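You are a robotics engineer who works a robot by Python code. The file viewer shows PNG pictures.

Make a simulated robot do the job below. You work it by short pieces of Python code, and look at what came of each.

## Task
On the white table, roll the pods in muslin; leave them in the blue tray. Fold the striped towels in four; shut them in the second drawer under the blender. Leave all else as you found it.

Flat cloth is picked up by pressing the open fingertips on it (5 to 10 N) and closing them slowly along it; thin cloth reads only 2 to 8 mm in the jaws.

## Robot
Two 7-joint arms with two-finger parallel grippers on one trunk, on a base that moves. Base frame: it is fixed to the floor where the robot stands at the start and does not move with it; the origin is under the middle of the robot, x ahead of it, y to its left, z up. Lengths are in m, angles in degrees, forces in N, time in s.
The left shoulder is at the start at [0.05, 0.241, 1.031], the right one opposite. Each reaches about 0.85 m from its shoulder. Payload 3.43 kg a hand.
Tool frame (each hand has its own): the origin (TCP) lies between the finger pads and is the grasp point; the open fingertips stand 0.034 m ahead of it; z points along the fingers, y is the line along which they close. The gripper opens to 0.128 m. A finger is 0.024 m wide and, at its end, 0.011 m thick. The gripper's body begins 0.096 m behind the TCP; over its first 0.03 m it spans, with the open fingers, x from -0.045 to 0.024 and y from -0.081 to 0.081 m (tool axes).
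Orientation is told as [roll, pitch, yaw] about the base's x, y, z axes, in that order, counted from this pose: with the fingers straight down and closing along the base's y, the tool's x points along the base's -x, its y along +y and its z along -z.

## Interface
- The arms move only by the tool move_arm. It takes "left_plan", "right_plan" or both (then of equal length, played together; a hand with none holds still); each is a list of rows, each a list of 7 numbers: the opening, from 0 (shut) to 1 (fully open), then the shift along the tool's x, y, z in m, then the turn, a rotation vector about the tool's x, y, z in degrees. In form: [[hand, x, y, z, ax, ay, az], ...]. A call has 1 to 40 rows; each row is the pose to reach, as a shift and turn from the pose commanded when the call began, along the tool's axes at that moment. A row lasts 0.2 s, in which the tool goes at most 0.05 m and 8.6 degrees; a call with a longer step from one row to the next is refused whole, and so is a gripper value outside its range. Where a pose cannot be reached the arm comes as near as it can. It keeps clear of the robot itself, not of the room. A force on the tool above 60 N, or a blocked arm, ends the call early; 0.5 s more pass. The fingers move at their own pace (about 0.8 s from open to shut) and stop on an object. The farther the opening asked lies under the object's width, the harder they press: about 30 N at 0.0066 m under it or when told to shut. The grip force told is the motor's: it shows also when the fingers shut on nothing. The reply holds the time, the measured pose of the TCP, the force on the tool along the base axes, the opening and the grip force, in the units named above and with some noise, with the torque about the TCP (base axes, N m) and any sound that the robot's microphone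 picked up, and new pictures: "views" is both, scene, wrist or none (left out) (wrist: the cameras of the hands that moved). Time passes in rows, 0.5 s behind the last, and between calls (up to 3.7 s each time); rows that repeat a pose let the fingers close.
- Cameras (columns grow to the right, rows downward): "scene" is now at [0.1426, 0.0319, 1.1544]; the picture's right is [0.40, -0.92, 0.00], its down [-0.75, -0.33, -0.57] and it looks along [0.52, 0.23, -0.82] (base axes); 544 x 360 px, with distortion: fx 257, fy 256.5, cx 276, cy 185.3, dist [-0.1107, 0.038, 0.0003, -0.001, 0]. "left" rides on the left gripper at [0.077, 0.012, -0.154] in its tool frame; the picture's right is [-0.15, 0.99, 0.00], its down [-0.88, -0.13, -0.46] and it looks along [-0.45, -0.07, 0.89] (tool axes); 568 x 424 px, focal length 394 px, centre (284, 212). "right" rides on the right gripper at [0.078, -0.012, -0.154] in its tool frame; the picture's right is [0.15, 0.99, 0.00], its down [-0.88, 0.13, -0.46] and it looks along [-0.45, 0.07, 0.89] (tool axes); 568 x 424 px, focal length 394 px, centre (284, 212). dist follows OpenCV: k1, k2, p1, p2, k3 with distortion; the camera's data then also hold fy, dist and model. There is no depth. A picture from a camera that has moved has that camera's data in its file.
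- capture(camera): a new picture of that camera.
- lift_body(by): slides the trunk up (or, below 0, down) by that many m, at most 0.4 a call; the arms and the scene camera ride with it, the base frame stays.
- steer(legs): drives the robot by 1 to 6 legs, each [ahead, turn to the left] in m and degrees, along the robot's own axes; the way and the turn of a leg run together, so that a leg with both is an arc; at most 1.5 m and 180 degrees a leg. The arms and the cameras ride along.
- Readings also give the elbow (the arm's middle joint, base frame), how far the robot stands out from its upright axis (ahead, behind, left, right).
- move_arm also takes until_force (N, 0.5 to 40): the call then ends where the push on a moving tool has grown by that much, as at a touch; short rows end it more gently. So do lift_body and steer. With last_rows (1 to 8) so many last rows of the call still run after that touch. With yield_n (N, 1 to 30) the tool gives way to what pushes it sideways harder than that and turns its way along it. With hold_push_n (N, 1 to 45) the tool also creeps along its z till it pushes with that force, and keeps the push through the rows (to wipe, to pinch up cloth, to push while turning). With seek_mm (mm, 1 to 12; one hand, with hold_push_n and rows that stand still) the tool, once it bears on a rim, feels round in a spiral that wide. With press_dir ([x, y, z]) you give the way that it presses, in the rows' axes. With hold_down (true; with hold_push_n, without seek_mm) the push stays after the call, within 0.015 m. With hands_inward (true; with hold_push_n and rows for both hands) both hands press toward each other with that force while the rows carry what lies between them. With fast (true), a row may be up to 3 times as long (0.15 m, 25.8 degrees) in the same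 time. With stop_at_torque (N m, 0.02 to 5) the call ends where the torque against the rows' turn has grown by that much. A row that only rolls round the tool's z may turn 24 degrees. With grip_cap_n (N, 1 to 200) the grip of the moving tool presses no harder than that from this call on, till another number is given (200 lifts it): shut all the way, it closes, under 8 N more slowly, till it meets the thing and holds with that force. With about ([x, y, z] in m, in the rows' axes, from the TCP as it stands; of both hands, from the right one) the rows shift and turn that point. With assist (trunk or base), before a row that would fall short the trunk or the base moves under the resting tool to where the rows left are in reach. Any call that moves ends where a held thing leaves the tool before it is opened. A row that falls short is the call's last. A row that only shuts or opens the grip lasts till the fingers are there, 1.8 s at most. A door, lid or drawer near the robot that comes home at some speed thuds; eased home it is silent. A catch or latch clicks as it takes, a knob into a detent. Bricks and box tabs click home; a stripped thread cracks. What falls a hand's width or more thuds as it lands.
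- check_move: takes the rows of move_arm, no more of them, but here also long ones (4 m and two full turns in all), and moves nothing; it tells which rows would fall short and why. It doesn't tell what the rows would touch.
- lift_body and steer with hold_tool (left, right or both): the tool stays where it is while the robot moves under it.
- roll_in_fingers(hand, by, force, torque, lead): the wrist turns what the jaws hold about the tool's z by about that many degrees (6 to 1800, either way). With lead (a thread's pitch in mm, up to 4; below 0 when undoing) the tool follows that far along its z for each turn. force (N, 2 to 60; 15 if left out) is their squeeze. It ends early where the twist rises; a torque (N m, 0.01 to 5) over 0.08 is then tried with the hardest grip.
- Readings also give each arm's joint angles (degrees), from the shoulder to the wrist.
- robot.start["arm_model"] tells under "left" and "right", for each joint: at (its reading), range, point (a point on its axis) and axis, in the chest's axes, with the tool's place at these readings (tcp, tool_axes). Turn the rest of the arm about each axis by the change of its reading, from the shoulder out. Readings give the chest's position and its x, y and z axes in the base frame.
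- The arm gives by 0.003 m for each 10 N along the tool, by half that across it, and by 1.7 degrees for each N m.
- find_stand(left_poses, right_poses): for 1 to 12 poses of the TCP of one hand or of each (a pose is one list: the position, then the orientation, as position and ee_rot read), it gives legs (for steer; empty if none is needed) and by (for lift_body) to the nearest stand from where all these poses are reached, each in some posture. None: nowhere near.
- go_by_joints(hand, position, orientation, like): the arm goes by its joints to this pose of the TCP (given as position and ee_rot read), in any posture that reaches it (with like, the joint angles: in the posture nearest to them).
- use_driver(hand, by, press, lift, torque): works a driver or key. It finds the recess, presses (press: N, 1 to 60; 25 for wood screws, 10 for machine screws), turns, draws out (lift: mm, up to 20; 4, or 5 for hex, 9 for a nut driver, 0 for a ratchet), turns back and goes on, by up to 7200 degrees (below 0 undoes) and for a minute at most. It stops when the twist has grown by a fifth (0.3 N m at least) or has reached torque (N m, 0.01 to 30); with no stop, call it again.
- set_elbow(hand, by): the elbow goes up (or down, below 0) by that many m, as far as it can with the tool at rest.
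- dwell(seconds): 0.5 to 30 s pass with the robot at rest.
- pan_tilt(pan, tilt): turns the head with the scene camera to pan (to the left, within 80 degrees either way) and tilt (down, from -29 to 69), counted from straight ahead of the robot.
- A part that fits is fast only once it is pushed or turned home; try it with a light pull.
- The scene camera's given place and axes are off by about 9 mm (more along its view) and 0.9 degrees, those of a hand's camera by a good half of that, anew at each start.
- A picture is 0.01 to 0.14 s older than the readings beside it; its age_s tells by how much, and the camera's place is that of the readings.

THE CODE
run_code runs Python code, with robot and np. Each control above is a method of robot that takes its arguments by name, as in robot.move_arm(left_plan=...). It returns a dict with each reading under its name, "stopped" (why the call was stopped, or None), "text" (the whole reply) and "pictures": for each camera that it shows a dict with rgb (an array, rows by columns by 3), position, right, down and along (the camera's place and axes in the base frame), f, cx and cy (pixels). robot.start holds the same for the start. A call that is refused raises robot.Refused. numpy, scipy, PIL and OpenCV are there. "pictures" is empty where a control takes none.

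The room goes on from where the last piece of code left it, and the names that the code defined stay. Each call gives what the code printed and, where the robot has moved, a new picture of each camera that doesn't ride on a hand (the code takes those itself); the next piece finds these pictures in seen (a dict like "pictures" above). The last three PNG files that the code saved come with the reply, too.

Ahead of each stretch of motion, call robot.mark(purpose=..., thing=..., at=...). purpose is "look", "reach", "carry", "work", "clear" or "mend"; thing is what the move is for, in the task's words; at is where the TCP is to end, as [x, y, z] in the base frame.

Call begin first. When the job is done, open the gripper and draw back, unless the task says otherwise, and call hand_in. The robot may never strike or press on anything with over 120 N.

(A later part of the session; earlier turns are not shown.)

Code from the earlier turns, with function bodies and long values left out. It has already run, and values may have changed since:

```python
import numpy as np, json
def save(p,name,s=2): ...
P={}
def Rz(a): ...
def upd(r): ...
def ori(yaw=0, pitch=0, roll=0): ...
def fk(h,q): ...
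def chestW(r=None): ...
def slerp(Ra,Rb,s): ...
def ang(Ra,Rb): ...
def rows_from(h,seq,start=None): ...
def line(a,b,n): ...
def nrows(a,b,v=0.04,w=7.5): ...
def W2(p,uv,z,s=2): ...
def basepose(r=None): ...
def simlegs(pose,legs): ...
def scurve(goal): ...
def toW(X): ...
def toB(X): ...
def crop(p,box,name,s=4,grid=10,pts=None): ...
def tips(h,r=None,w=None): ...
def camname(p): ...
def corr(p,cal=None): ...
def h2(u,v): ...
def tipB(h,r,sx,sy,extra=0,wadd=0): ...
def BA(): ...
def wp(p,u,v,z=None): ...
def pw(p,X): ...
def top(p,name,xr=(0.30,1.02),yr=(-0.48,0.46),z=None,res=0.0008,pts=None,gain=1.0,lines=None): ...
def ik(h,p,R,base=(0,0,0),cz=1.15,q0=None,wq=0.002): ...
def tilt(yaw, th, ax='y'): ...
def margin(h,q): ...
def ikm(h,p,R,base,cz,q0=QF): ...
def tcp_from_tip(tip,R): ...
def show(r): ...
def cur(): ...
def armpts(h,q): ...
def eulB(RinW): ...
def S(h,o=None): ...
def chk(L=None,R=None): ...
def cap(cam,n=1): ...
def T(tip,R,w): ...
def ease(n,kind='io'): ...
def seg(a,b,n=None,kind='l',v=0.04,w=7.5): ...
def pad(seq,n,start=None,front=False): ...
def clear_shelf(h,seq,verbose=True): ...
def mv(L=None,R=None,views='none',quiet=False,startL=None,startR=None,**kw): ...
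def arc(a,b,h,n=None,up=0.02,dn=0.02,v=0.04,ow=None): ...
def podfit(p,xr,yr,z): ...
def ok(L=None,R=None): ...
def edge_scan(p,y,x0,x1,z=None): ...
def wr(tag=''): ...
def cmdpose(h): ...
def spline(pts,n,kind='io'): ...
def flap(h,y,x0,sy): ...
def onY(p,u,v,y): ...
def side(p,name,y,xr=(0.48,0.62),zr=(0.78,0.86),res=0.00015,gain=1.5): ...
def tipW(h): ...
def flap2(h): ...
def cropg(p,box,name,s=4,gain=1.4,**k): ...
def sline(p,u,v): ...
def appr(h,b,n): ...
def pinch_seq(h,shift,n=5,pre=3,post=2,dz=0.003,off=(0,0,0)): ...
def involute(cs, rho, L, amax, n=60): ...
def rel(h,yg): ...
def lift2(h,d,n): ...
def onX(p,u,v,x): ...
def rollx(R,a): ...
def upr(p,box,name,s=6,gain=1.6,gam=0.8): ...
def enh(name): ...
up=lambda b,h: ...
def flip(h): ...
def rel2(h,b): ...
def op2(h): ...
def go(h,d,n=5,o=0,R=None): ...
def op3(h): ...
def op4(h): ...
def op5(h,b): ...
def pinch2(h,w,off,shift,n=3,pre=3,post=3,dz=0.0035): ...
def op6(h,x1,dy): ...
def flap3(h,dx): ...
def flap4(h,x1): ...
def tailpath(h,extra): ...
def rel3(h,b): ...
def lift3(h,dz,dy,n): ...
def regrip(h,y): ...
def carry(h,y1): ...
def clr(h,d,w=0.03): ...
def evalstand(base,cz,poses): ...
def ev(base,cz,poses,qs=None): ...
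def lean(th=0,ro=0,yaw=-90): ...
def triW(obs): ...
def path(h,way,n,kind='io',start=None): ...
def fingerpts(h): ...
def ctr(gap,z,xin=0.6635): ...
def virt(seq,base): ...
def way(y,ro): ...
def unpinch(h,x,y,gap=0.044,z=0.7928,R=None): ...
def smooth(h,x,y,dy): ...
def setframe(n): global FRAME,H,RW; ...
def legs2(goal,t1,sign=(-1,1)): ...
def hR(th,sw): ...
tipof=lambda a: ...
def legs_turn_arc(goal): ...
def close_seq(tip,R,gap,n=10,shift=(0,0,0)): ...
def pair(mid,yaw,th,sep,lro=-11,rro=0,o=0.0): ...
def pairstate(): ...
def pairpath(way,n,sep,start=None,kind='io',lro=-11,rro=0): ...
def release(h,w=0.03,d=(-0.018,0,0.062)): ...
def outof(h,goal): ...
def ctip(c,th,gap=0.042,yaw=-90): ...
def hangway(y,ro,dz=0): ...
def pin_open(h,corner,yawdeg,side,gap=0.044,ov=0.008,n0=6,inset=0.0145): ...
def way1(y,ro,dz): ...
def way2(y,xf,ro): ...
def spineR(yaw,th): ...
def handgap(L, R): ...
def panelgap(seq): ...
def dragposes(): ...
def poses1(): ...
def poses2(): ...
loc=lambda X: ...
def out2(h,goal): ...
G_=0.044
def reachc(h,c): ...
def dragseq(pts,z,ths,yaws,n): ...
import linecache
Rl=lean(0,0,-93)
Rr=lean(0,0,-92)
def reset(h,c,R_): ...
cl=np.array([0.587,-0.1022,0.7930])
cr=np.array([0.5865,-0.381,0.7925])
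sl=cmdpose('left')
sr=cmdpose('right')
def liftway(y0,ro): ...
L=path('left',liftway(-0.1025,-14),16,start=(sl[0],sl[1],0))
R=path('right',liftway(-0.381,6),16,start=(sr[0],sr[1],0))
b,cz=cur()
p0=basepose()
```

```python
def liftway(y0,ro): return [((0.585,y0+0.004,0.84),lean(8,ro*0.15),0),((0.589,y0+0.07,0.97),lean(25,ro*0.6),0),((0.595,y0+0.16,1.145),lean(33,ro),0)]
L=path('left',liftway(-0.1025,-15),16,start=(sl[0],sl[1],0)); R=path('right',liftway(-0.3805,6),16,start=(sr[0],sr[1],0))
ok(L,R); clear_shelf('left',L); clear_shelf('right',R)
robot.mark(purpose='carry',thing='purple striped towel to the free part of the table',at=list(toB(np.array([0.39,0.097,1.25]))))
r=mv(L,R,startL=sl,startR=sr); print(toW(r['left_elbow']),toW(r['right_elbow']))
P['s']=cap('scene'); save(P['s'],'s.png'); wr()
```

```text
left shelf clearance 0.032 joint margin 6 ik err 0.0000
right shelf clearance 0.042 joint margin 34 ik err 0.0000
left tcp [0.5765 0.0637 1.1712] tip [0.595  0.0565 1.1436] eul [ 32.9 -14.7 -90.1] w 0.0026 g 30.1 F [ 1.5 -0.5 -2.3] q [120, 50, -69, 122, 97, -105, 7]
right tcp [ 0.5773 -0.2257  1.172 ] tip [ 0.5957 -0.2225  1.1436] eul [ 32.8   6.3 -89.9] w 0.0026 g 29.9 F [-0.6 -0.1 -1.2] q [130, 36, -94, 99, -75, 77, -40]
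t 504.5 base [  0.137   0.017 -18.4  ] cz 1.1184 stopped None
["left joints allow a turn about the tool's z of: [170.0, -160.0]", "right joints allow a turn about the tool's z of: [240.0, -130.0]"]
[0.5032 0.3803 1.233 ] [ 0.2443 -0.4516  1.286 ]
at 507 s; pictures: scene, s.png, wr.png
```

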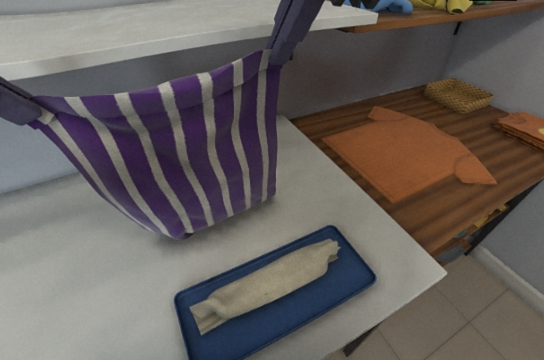

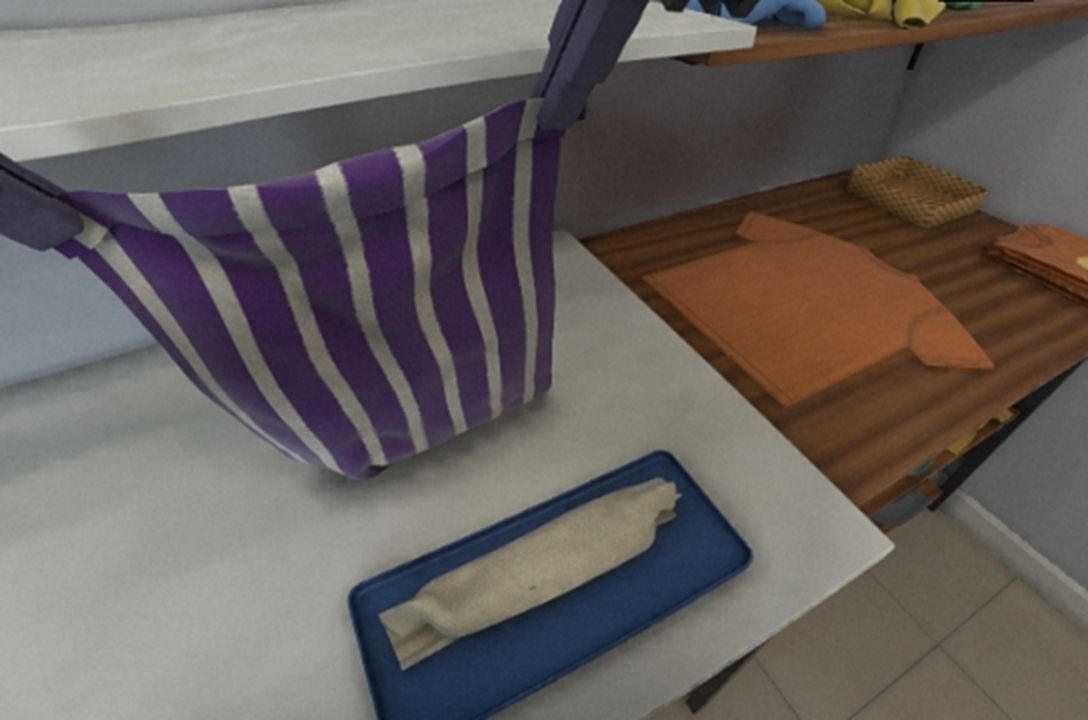

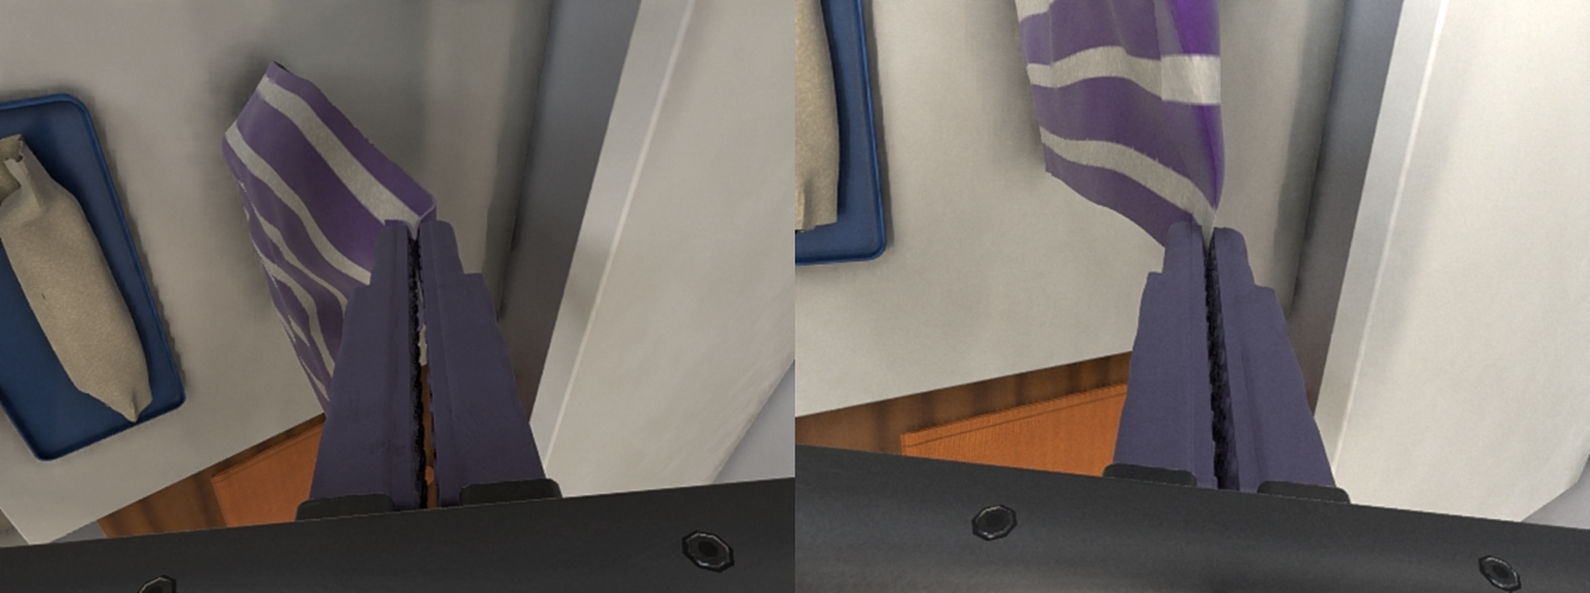

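```python
r=upd(robot.lift_body(by=0.108)); show(r)
P['s']=cap('scene'); save(P['s'],'s.png'); wr()
```

```text
left tcp [0.5771 0.0635 1.2777] tip [0.5955 0.0563 1.25  ] eul [ 32.8 -14.6 -90. ] w 0.0026 g 29.8 F [ 2.1 -0.6 -2.9] q [121, 50, -70, 122, 97, -104, 7]
right tcp [ 0.5779 -0.2257  1.2784] tip [ 0.5963 -0.2225  1.25  ] eul [ 32.7   6.3 -89.9] w 0.0026 g 30.3 F [ 0.3 -0.3 -2. ] q [130, 36, -94, 99, -75, 77, -40]
t 508.7 base [  0.137   0.017 -18.4  ] cz 1.2256 stopped None
at 511 s; pictures: scene, s.png, wr.png
```

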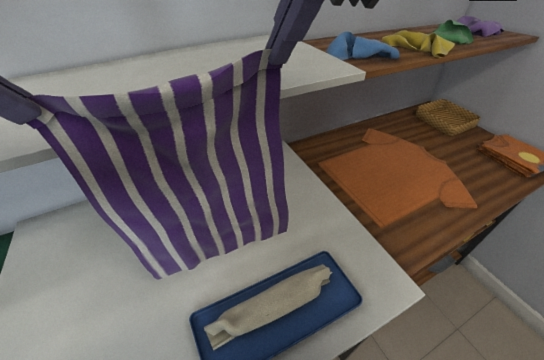

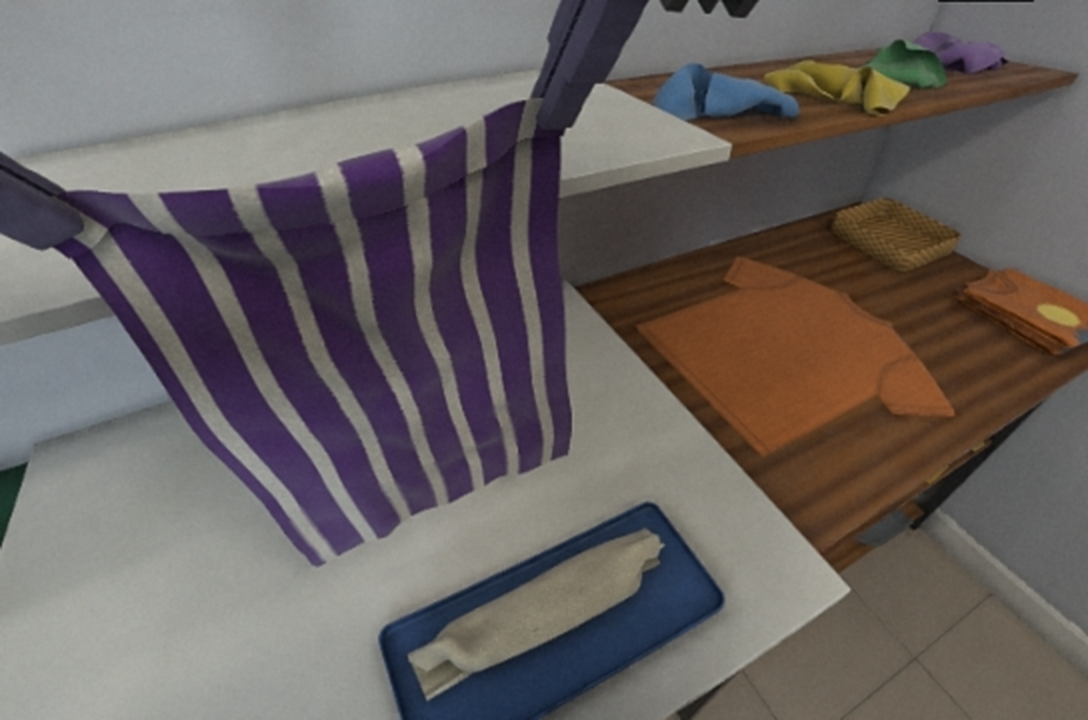

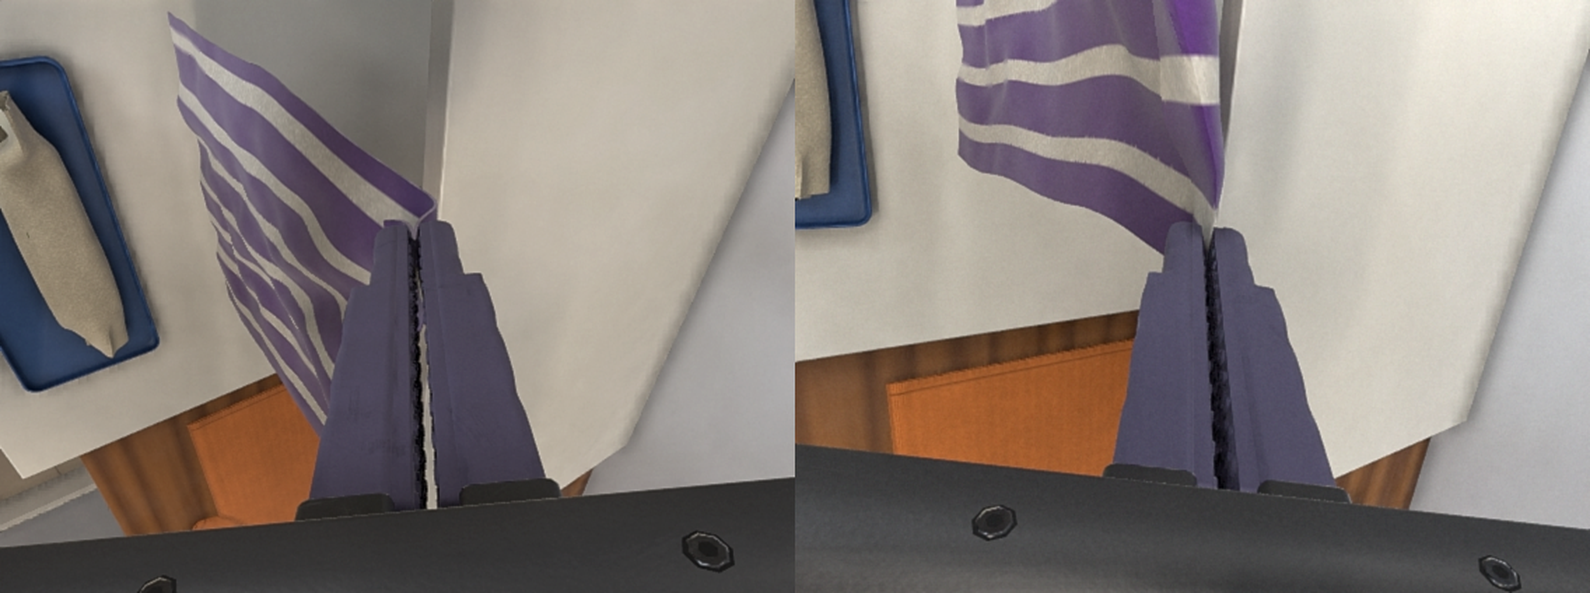

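```python
print(triW([(P['l'],170/1.4,14/1.4),(P['s'],316/2,565/2)]), triW([(P['r'],(959-795)/1.4,156/1.4),(P['s'],570/2,454/2)]))
def foldposes():
    o=[]
    for h,y,ro in(('left',0.378,-10),('right',0.097,12)):
        o.append((h,np.array([0.39,y,1.22]),lean(17,ro)))
        for t,R_,_ in way1(y,ro,0)[1:]+way2(y,0.465,ro*0.25)[::2]: o.append((h,np.array(t),R_))
    o.append(('left',np.array([0.468,0.235,0.797]),spineR(0,13))); o.append(('right',np.array([0.59,0.235,0.797]),spineR(0,-3)))
    return o
p0=basepose()
for lg in([-0.10,27],[-0.10,38],[-0.11,45]):
    st=simlegs(p0,[lg]); print(lg,st.round(3)); ev(st,1.225,foldposes())
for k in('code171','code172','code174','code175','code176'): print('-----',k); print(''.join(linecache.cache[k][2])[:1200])
```

```text
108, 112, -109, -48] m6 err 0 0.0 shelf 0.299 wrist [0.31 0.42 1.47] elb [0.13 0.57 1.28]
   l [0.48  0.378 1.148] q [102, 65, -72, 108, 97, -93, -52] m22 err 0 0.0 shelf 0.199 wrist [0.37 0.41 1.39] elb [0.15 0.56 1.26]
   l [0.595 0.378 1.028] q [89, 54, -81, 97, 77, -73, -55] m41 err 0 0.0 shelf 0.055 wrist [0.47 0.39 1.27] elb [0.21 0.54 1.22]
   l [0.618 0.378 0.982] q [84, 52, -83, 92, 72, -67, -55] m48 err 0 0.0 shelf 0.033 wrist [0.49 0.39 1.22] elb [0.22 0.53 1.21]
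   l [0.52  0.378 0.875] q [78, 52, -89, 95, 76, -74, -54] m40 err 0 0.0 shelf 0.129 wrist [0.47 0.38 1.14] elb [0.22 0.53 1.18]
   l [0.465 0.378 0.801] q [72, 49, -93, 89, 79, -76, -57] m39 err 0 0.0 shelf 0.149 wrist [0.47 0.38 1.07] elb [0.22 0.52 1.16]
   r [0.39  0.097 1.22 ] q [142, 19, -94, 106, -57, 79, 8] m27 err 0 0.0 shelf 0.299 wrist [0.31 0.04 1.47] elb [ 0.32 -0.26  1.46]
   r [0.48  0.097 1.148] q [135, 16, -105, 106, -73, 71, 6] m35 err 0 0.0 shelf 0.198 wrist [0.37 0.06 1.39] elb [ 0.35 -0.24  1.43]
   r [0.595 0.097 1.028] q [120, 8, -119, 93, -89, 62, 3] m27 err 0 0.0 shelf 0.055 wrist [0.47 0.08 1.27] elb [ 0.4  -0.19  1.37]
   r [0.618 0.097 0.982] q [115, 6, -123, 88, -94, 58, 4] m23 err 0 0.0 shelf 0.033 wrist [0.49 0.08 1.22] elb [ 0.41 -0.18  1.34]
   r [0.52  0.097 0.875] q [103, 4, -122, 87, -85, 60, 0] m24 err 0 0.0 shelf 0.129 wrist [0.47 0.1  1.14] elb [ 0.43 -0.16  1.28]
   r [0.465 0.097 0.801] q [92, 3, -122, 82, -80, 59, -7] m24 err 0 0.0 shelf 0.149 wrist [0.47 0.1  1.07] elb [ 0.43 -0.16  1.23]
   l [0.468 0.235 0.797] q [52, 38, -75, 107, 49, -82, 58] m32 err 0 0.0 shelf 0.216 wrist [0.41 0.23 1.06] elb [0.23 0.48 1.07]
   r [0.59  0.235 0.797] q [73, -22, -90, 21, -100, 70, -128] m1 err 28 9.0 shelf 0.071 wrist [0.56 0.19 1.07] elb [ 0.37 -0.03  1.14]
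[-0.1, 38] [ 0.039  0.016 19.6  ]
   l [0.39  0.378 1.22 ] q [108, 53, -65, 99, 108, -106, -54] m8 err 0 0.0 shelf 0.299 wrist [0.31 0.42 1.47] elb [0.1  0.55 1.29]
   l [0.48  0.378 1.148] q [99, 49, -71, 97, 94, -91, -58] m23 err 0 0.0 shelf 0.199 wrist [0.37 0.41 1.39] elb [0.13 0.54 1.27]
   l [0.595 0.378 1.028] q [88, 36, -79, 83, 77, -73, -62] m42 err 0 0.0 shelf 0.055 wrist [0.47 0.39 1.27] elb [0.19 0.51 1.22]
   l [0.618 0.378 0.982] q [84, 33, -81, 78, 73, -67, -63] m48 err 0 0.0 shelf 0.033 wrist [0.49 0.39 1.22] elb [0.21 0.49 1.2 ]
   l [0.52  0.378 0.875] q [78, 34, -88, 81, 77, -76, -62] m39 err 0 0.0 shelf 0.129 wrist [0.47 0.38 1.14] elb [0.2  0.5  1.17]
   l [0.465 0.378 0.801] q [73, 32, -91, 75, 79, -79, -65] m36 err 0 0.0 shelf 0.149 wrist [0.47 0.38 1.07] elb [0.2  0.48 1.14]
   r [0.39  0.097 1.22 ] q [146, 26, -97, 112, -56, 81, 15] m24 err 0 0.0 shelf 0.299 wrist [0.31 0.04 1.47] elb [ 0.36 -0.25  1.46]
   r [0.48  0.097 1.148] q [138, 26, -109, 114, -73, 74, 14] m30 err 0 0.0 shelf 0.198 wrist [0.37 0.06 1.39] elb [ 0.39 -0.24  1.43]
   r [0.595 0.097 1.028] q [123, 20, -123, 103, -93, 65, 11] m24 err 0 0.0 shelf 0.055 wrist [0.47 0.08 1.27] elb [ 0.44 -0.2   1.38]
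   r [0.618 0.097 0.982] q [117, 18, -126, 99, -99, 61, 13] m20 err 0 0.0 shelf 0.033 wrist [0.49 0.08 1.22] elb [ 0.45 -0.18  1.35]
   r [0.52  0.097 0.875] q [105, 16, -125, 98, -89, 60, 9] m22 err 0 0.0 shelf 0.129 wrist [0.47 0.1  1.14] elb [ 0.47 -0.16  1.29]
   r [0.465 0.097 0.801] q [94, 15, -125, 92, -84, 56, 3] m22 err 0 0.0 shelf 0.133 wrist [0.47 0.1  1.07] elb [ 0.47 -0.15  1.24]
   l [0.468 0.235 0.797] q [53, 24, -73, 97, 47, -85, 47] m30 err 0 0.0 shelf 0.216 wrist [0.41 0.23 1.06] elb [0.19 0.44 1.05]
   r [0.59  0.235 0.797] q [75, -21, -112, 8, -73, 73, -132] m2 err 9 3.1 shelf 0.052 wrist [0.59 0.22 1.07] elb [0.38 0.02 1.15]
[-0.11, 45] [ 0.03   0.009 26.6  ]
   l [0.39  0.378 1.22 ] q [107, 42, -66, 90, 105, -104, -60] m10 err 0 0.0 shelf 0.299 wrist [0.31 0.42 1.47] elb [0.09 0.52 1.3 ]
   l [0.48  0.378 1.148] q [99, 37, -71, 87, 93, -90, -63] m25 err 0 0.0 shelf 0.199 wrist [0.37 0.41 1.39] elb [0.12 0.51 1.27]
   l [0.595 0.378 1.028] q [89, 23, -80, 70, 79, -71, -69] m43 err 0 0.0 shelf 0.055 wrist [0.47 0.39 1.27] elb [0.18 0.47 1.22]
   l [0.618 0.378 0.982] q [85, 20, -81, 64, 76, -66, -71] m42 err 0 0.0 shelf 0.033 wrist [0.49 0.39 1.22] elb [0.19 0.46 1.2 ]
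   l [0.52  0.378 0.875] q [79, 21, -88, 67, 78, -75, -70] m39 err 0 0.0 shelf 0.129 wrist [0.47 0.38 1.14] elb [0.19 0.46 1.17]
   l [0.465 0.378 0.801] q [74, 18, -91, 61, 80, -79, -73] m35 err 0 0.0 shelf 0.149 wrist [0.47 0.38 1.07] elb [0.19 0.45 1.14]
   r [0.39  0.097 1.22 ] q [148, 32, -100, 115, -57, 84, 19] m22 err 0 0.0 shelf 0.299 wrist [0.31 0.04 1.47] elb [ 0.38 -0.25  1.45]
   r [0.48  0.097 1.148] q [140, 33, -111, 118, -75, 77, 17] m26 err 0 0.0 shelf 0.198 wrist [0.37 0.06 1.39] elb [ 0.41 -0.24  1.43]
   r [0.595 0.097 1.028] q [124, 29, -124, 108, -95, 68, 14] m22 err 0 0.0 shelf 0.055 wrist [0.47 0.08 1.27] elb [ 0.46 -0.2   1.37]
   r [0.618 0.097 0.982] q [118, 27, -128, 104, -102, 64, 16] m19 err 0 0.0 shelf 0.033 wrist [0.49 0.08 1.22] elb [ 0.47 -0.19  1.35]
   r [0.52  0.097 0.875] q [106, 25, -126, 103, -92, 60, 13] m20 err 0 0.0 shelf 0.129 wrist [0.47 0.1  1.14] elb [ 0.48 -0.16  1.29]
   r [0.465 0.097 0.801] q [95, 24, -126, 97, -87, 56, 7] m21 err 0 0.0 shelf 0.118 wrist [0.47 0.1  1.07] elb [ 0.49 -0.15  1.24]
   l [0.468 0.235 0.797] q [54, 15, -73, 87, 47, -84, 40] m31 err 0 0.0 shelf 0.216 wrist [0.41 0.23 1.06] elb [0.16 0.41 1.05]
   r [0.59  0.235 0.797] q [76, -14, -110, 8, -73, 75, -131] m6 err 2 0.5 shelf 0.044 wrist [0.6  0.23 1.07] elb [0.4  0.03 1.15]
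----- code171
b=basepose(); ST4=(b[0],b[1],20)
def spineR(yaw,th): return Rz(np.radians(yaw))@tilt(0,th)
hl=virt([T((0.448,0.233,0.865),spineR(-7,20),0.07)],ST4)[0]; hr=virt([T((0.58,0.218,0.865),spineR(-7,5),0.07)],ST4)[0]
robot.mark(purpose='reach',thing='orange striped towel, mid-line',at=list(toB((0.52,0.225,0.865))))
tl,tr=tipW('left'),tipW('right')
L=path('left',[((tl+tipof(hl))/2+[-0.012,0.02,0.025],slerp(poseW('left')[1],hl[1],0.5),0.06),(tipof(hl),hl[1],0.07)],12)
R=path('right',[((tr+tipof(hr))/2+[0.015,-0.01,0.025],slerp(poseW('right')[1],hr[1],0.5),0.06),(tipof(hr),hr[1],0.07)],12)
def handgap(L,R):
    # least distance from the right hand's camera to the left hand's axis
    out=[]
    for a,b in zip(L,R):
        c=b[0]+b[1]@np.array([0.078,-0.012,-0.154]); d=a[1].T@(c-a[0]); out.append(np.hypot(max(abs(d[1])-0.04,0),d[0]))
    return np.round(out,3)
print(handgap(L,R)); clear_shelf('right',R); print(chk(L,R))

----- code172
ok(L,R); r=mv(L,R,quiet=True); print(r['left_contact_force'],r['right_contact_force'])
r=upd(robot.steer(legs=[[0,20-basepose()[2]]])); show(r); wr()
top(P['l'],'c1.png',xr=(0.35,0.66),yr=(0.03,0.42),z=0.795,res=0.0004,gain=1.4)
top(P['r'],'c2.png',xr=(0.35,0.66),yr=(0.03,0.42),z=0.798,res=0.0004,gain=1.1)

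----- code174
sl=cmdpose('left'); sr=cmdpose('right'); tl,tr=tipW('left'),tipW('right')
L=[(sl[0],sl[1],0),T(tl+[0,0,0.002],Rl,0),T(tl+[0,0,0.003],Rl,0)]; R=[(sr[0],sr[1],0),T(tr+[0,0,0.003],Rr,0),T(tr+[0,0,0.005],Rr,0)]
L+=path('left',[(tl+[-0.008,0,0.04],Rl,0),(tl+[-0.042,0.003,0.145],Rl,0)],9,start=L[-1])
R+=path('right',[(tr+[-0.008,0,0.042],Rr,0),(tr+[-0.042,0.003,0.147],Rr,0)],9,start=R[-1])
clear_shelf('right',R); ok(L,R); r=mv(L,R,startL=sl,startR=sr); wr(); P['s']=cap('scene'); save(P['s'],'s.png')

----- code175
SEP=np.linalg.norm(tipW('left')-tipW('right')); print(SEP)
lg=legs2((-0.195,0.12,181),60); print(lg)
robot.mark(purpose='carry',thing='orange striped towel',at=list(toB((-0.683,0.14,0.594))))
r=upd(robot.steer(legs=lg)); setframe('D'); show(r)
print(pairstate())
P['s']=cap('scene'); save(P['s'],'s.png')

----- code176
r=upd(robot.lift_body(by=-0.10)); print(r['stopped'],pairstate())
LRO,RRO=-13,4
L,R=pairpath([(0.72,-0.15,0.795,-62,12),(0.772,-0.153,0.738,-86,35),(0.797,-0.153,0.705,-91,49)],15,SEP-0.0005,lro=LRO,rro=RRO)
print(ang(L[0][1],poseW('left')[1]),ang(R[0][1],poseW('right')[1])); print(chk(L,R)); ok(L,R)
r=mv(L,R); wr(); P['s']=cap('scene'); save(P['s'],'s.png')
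at 511 s; pictures: none, as the robot has not moved
```

```python
p0=basepose(); lg=[[-0.088,48.0]]; st=simlegs(p0,lg); print(st)
r=upd(robot.steer(legs=lg)); show(r)
P['s']=cap('scene'); save(P['s'],'s.png'); wr()
```

```text
[ 0.052   0.0084 29.6   ]
left tcp [0.3048 0.3697 1.2787] tip [0.3225 0.3787 1.2511] eul [ 32.9 -14.6 -41.8] w 0.0026 g 30.0 F [ 1.6  1.5 -2.9] q [121, 50, -69, 122, 97, -104, 7]
right tcp [0.5218 0.1781 1.279 ] tip [0.5317 0.194  1.2506] eul [ 32.9   6.4 -41.7] w 0.0026 g 30.0 F [-0.9 -0.4 -2.4] q [130, 36, -94, 99, -75, 77, -40]
t 513.9 base [ 0.048  0.005 29.5  ] cz 1.2256 stopped None
at 515 s; pictures: scene, s.png, wr.png
```

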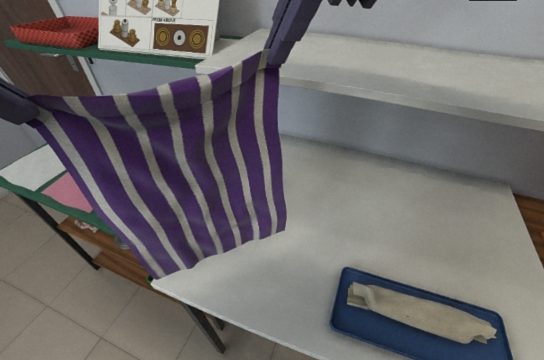

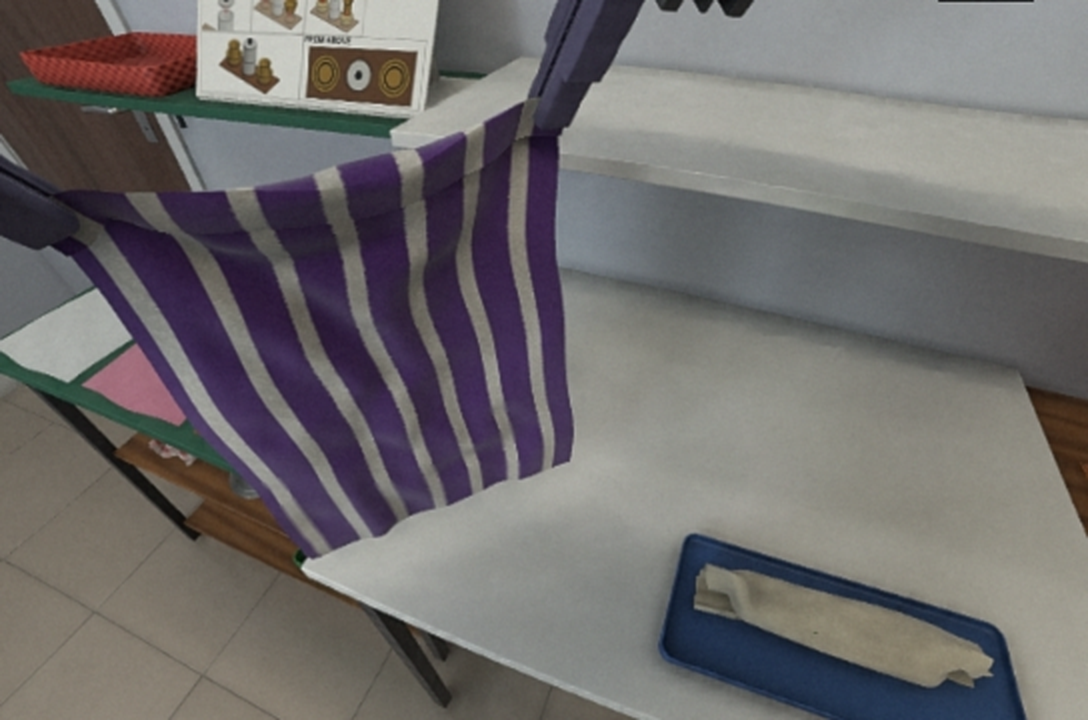

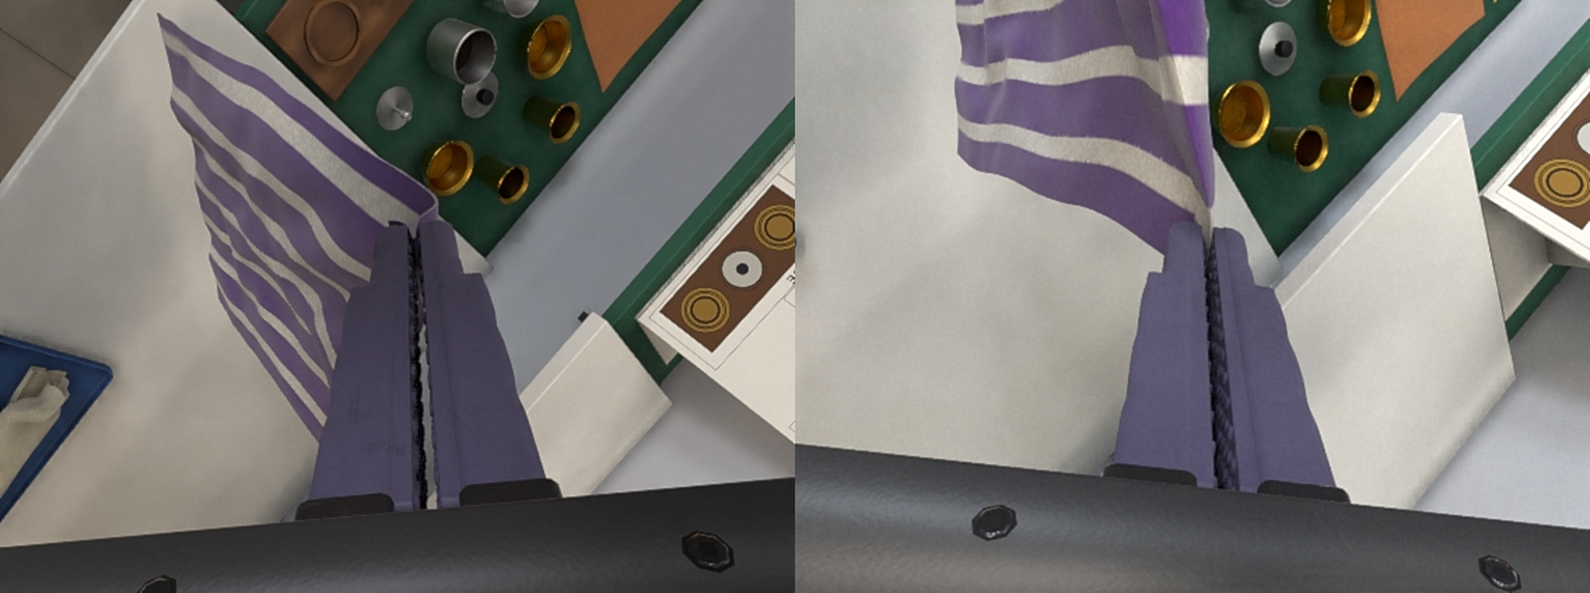

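```python
print(triW([(P['l'],159/1.4,13/1.4),(P['s'],312/2,557/2)]), triW([(P['r'],(958-795)/1.4,154/1.4),(P['s'],571/2,460/2)]))
tl,tr=tipW('left'),tipW('right'); SP=np.linalg.norm(tl-tr); print(SP)
def pr2(v):
    x,y,z,yaw,th,lro,rro=v; Rq=Rz(np.radians(yaw)); d=Rq@np.array([0,SP/2,0]); m=np.array([x,y,z])
    return T(m+d,Rq@lean(th,lro),0),T(m-d,Rq@lean(th,rro),0)
v0=np.r_[(tl+tr)/2,np.degrees(np.arctan2(-(tl-tr)[0],(tl-tr)[1])),33,-15,6]; v1=np.array([0.392,0.228,1.228,0,18,-10,12]); print(v0)
LR=[pr2(v0+(v1-v0)*s) for s in ease(13,'io')]; L=[a for a,b in LR]; R=[b for a,b in LR]
print(chk(L,R))
```

```text
(array([0.334 , 0.3954, 0.8485]), array([1.3, 1.3])) (array([0.5562, 0.1791, 0.8402]), array([0.2, 0.2]))
0.2790081111676636
[  0.4271   0.2863   1.2509  48.5589  33.     -15.       6.    ]
every row is in reach
at 515 s; pictures: scene
```

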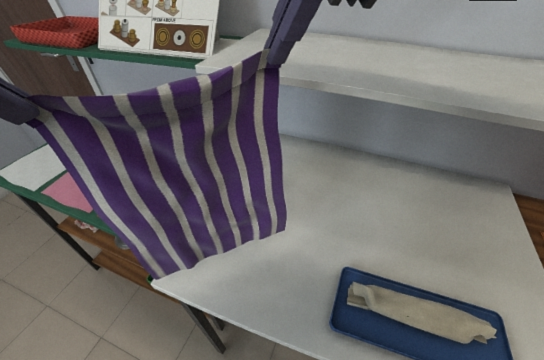

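```python
v1=np.array([0.392,0.228,1.224,0,18,-10,12])
LR=[pr2(v0+(v1-v0)*s) for s in ease(14,'io')]; L=[a for a,b in LR]; R=[b for a,b in LR]
ok(L,R); r=mv(L,R)
P['s']=cap('scene'); save(P['s'],'s.png'); wr()
```

```text
left tcp [0.3807 0.3735 1.2562] tip [0.3915 0.3679 1.2244] eul [ 18.4 -10.  -89.9] w 0.0026 g 29.7 F [ 1.3 -0.9 -0.5] q [109, 41, -68, 92, 107, -102, -59]
right tcp [0.3813 0.0822 1.2559] tip [0.3919 0.0889 1.2243] eul [ 18.1  11.9 -89.7] w 0.0026 g 29.9 F [2.8 0.8 0.6] q [148, 34, -95, 119, -57, 88, 25]
t 518.7 base [ 0.048  0.005 29.5  ] cz 1.2256 stopped None
["left joints allow a turn about the tool's z of: [110.0, -240.0]", "right joints allow a turn about the tool's z of: [160.0, -210.0]"]
at 520 s; pictures: scene, s.png, wr.png
```

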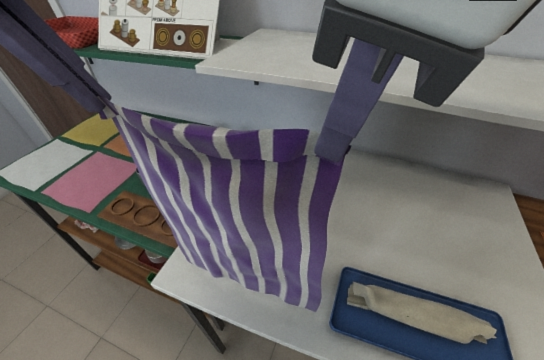

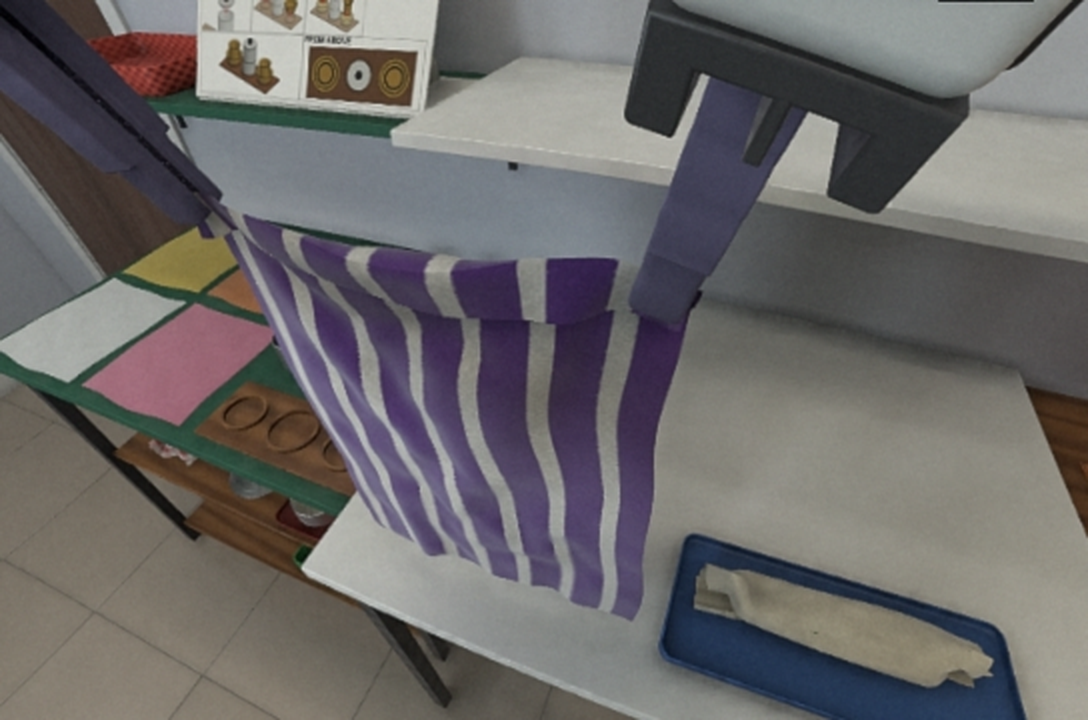

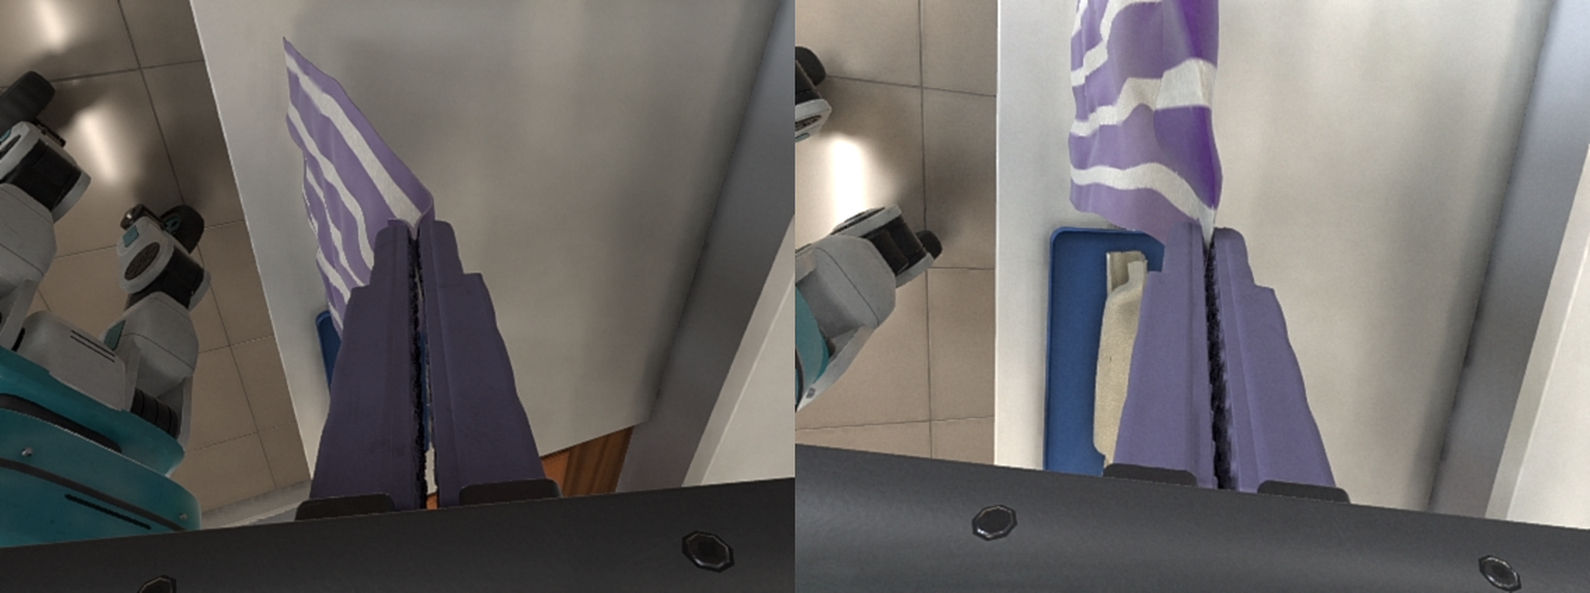

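```python
print(triW([(P['l'],283/1.4,36/1.4),(P['s'],379/2,524/2)]), triW([(P['r'],(1069-795)/1.4,206/1.4),(P['s'],632/2,620/2)]))
L=path('left',way1(0.368,-9,0),12,start=S('left',0)); R=path('right',way1(0.088,12,0),12,start=S('right',0))
print(chk(L,R)); clear_shelf('left',L);clear_shelf('right',R)
print(np.round([tipof(x)[[0,2]] for x in L],3).tolist())
```

```text
(array([0.409 , 0.3688, 0.8124]), array([0.1, 0.1])) (array([0.3932, 0.0579, 0.8455]), array([4., 4.]))
every row is in reach
left shelf clearance 0.045 joint margin 15 ik err 0.0000
right shelf clearance 0.045 joint margin 21 ik err 0.0000
[[0.403, 1.215], [0.419, 1.203], [0.437, 1.189], [0.455, 1.172], [0.475, 1.152], [0.497, 1.132], [0.518, 1.111], [0.538, 1.09], [0.556, 1.07], [0.572, 1.053], [0.585, 1.039], [0.595, 1.028]]
at 520 s; pictures: scene
```

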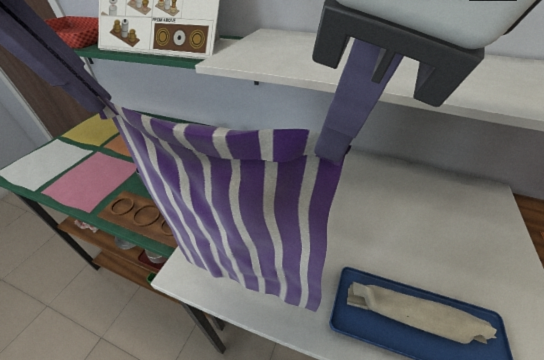

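```python
robot.mark(purpose='work',thing='purple striped towel: first fold',at=list(toB((0.46,0.088,0.83))))
L=path('left',way1(0.369,-9,0),12,start=S('left',0)); R=path('right',way1(0.089,12,0),12,start=S('right',0))
ok(L,R); r=mv(L,R); wr(); P['s']=cap('scene'); save(P['s'],'s.png')
top(P['s'],'top.png',xr=(0.33,0.75),yr=(0.0,0.46),gain=1.2,res=0.0005,z=0.793)
```

```text
left tcp [0.5783 0.3702 1.0556] tip [0.594  0.3688 1.0255] eul [ 27.5  -2.6 -90. ] w 0.0026 g 29.9 F [ 1.5  0.1 -0.5] q [90, 21, -82, 71, 79, -71, -68]
right tcp [0.5783 0.0864 1.057 ] tip [0.5941 0.0881 1.027 ] eul [ 27.8   3.5 -90.3] w 0.0026 g 30.1 F [1.7 0.4 0.5] q [123, 35, -122, 115, -98, 73, 18]
t 522.7 base [ 0.048  0.005 29.5  ] cz 1.226 stopped None
["left joints allow a turn about the tool's z of: [100.0, -240.0]", "right joints allow a turn about the tool's z of: [150.0, -190.0]"]
at 524 s; pictures: scene, wr.png, s.png, top.png
```

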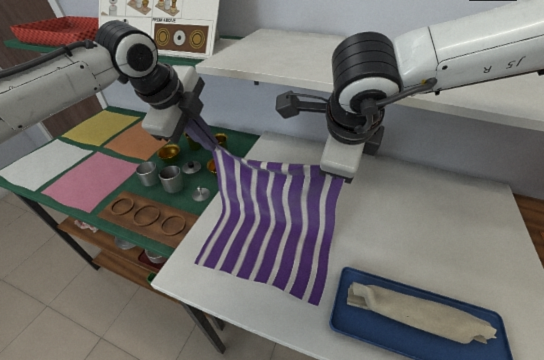

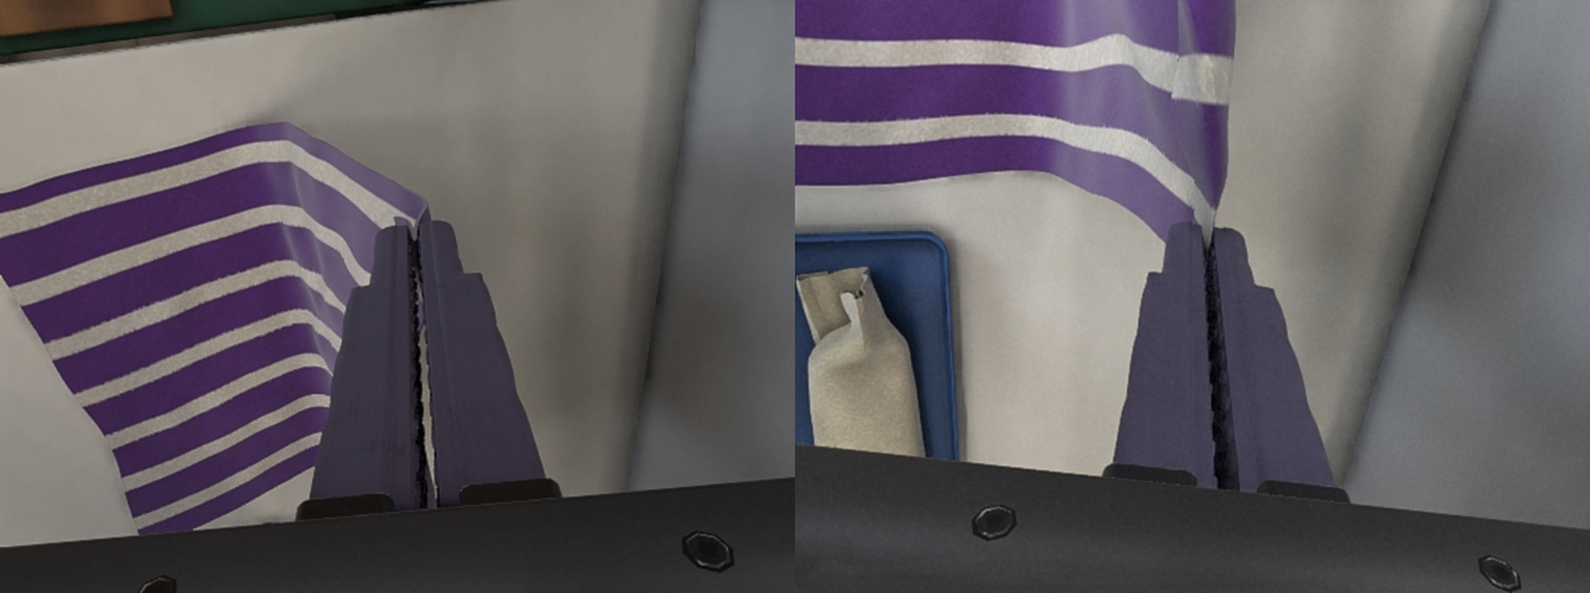

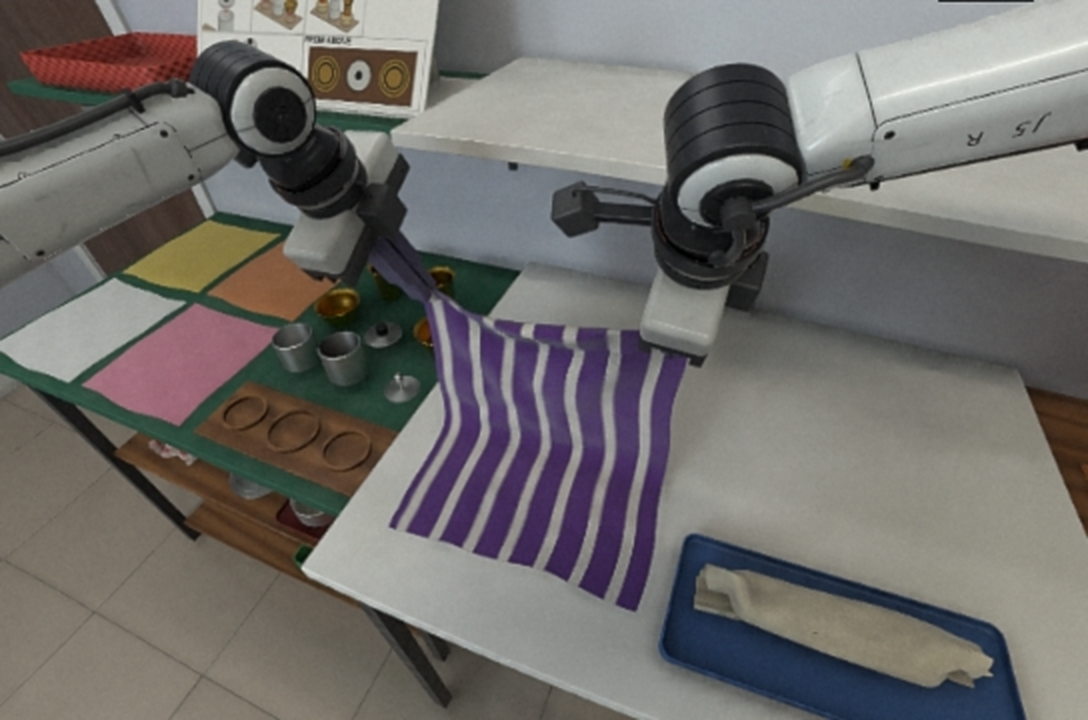

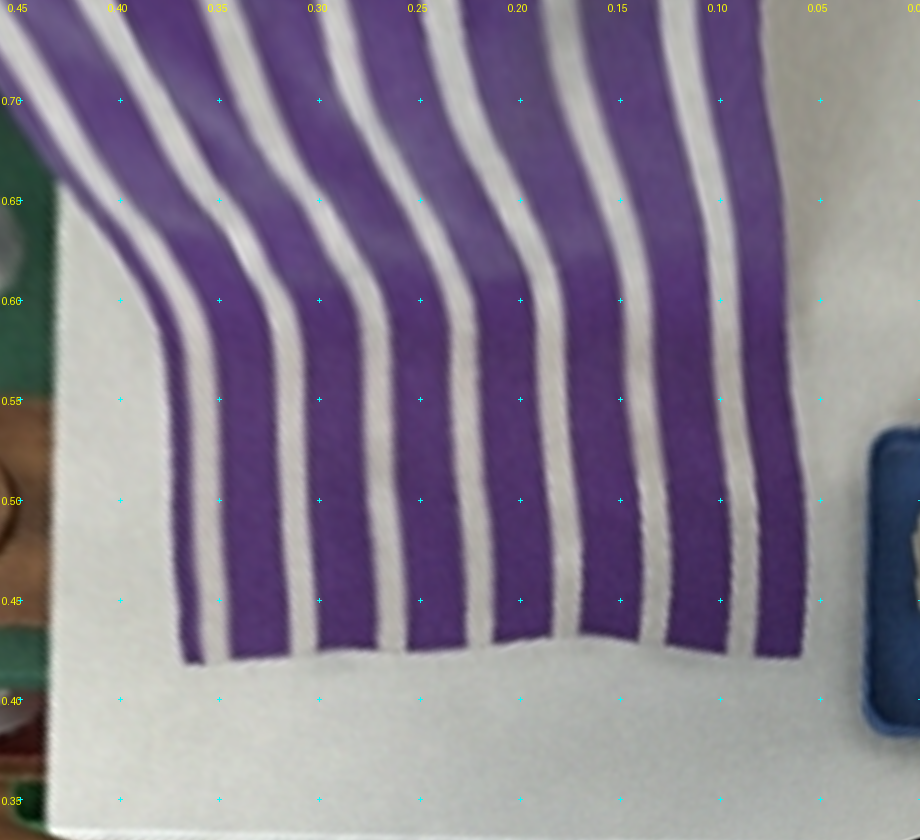

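```python
top(P['l'],'c1.png',xr=(0.36,0.66),yr=(0.0,0.42),z=0.792,res=0.0005,gain=1.4)
top(P['r'],'c2.png',xr=(0.36,0.66),yr=(0.0,0.42),z=0.792,res=0.0005,gain=1.1)
```

```text
at 524 s; pictures: c1.png, c2.png
```

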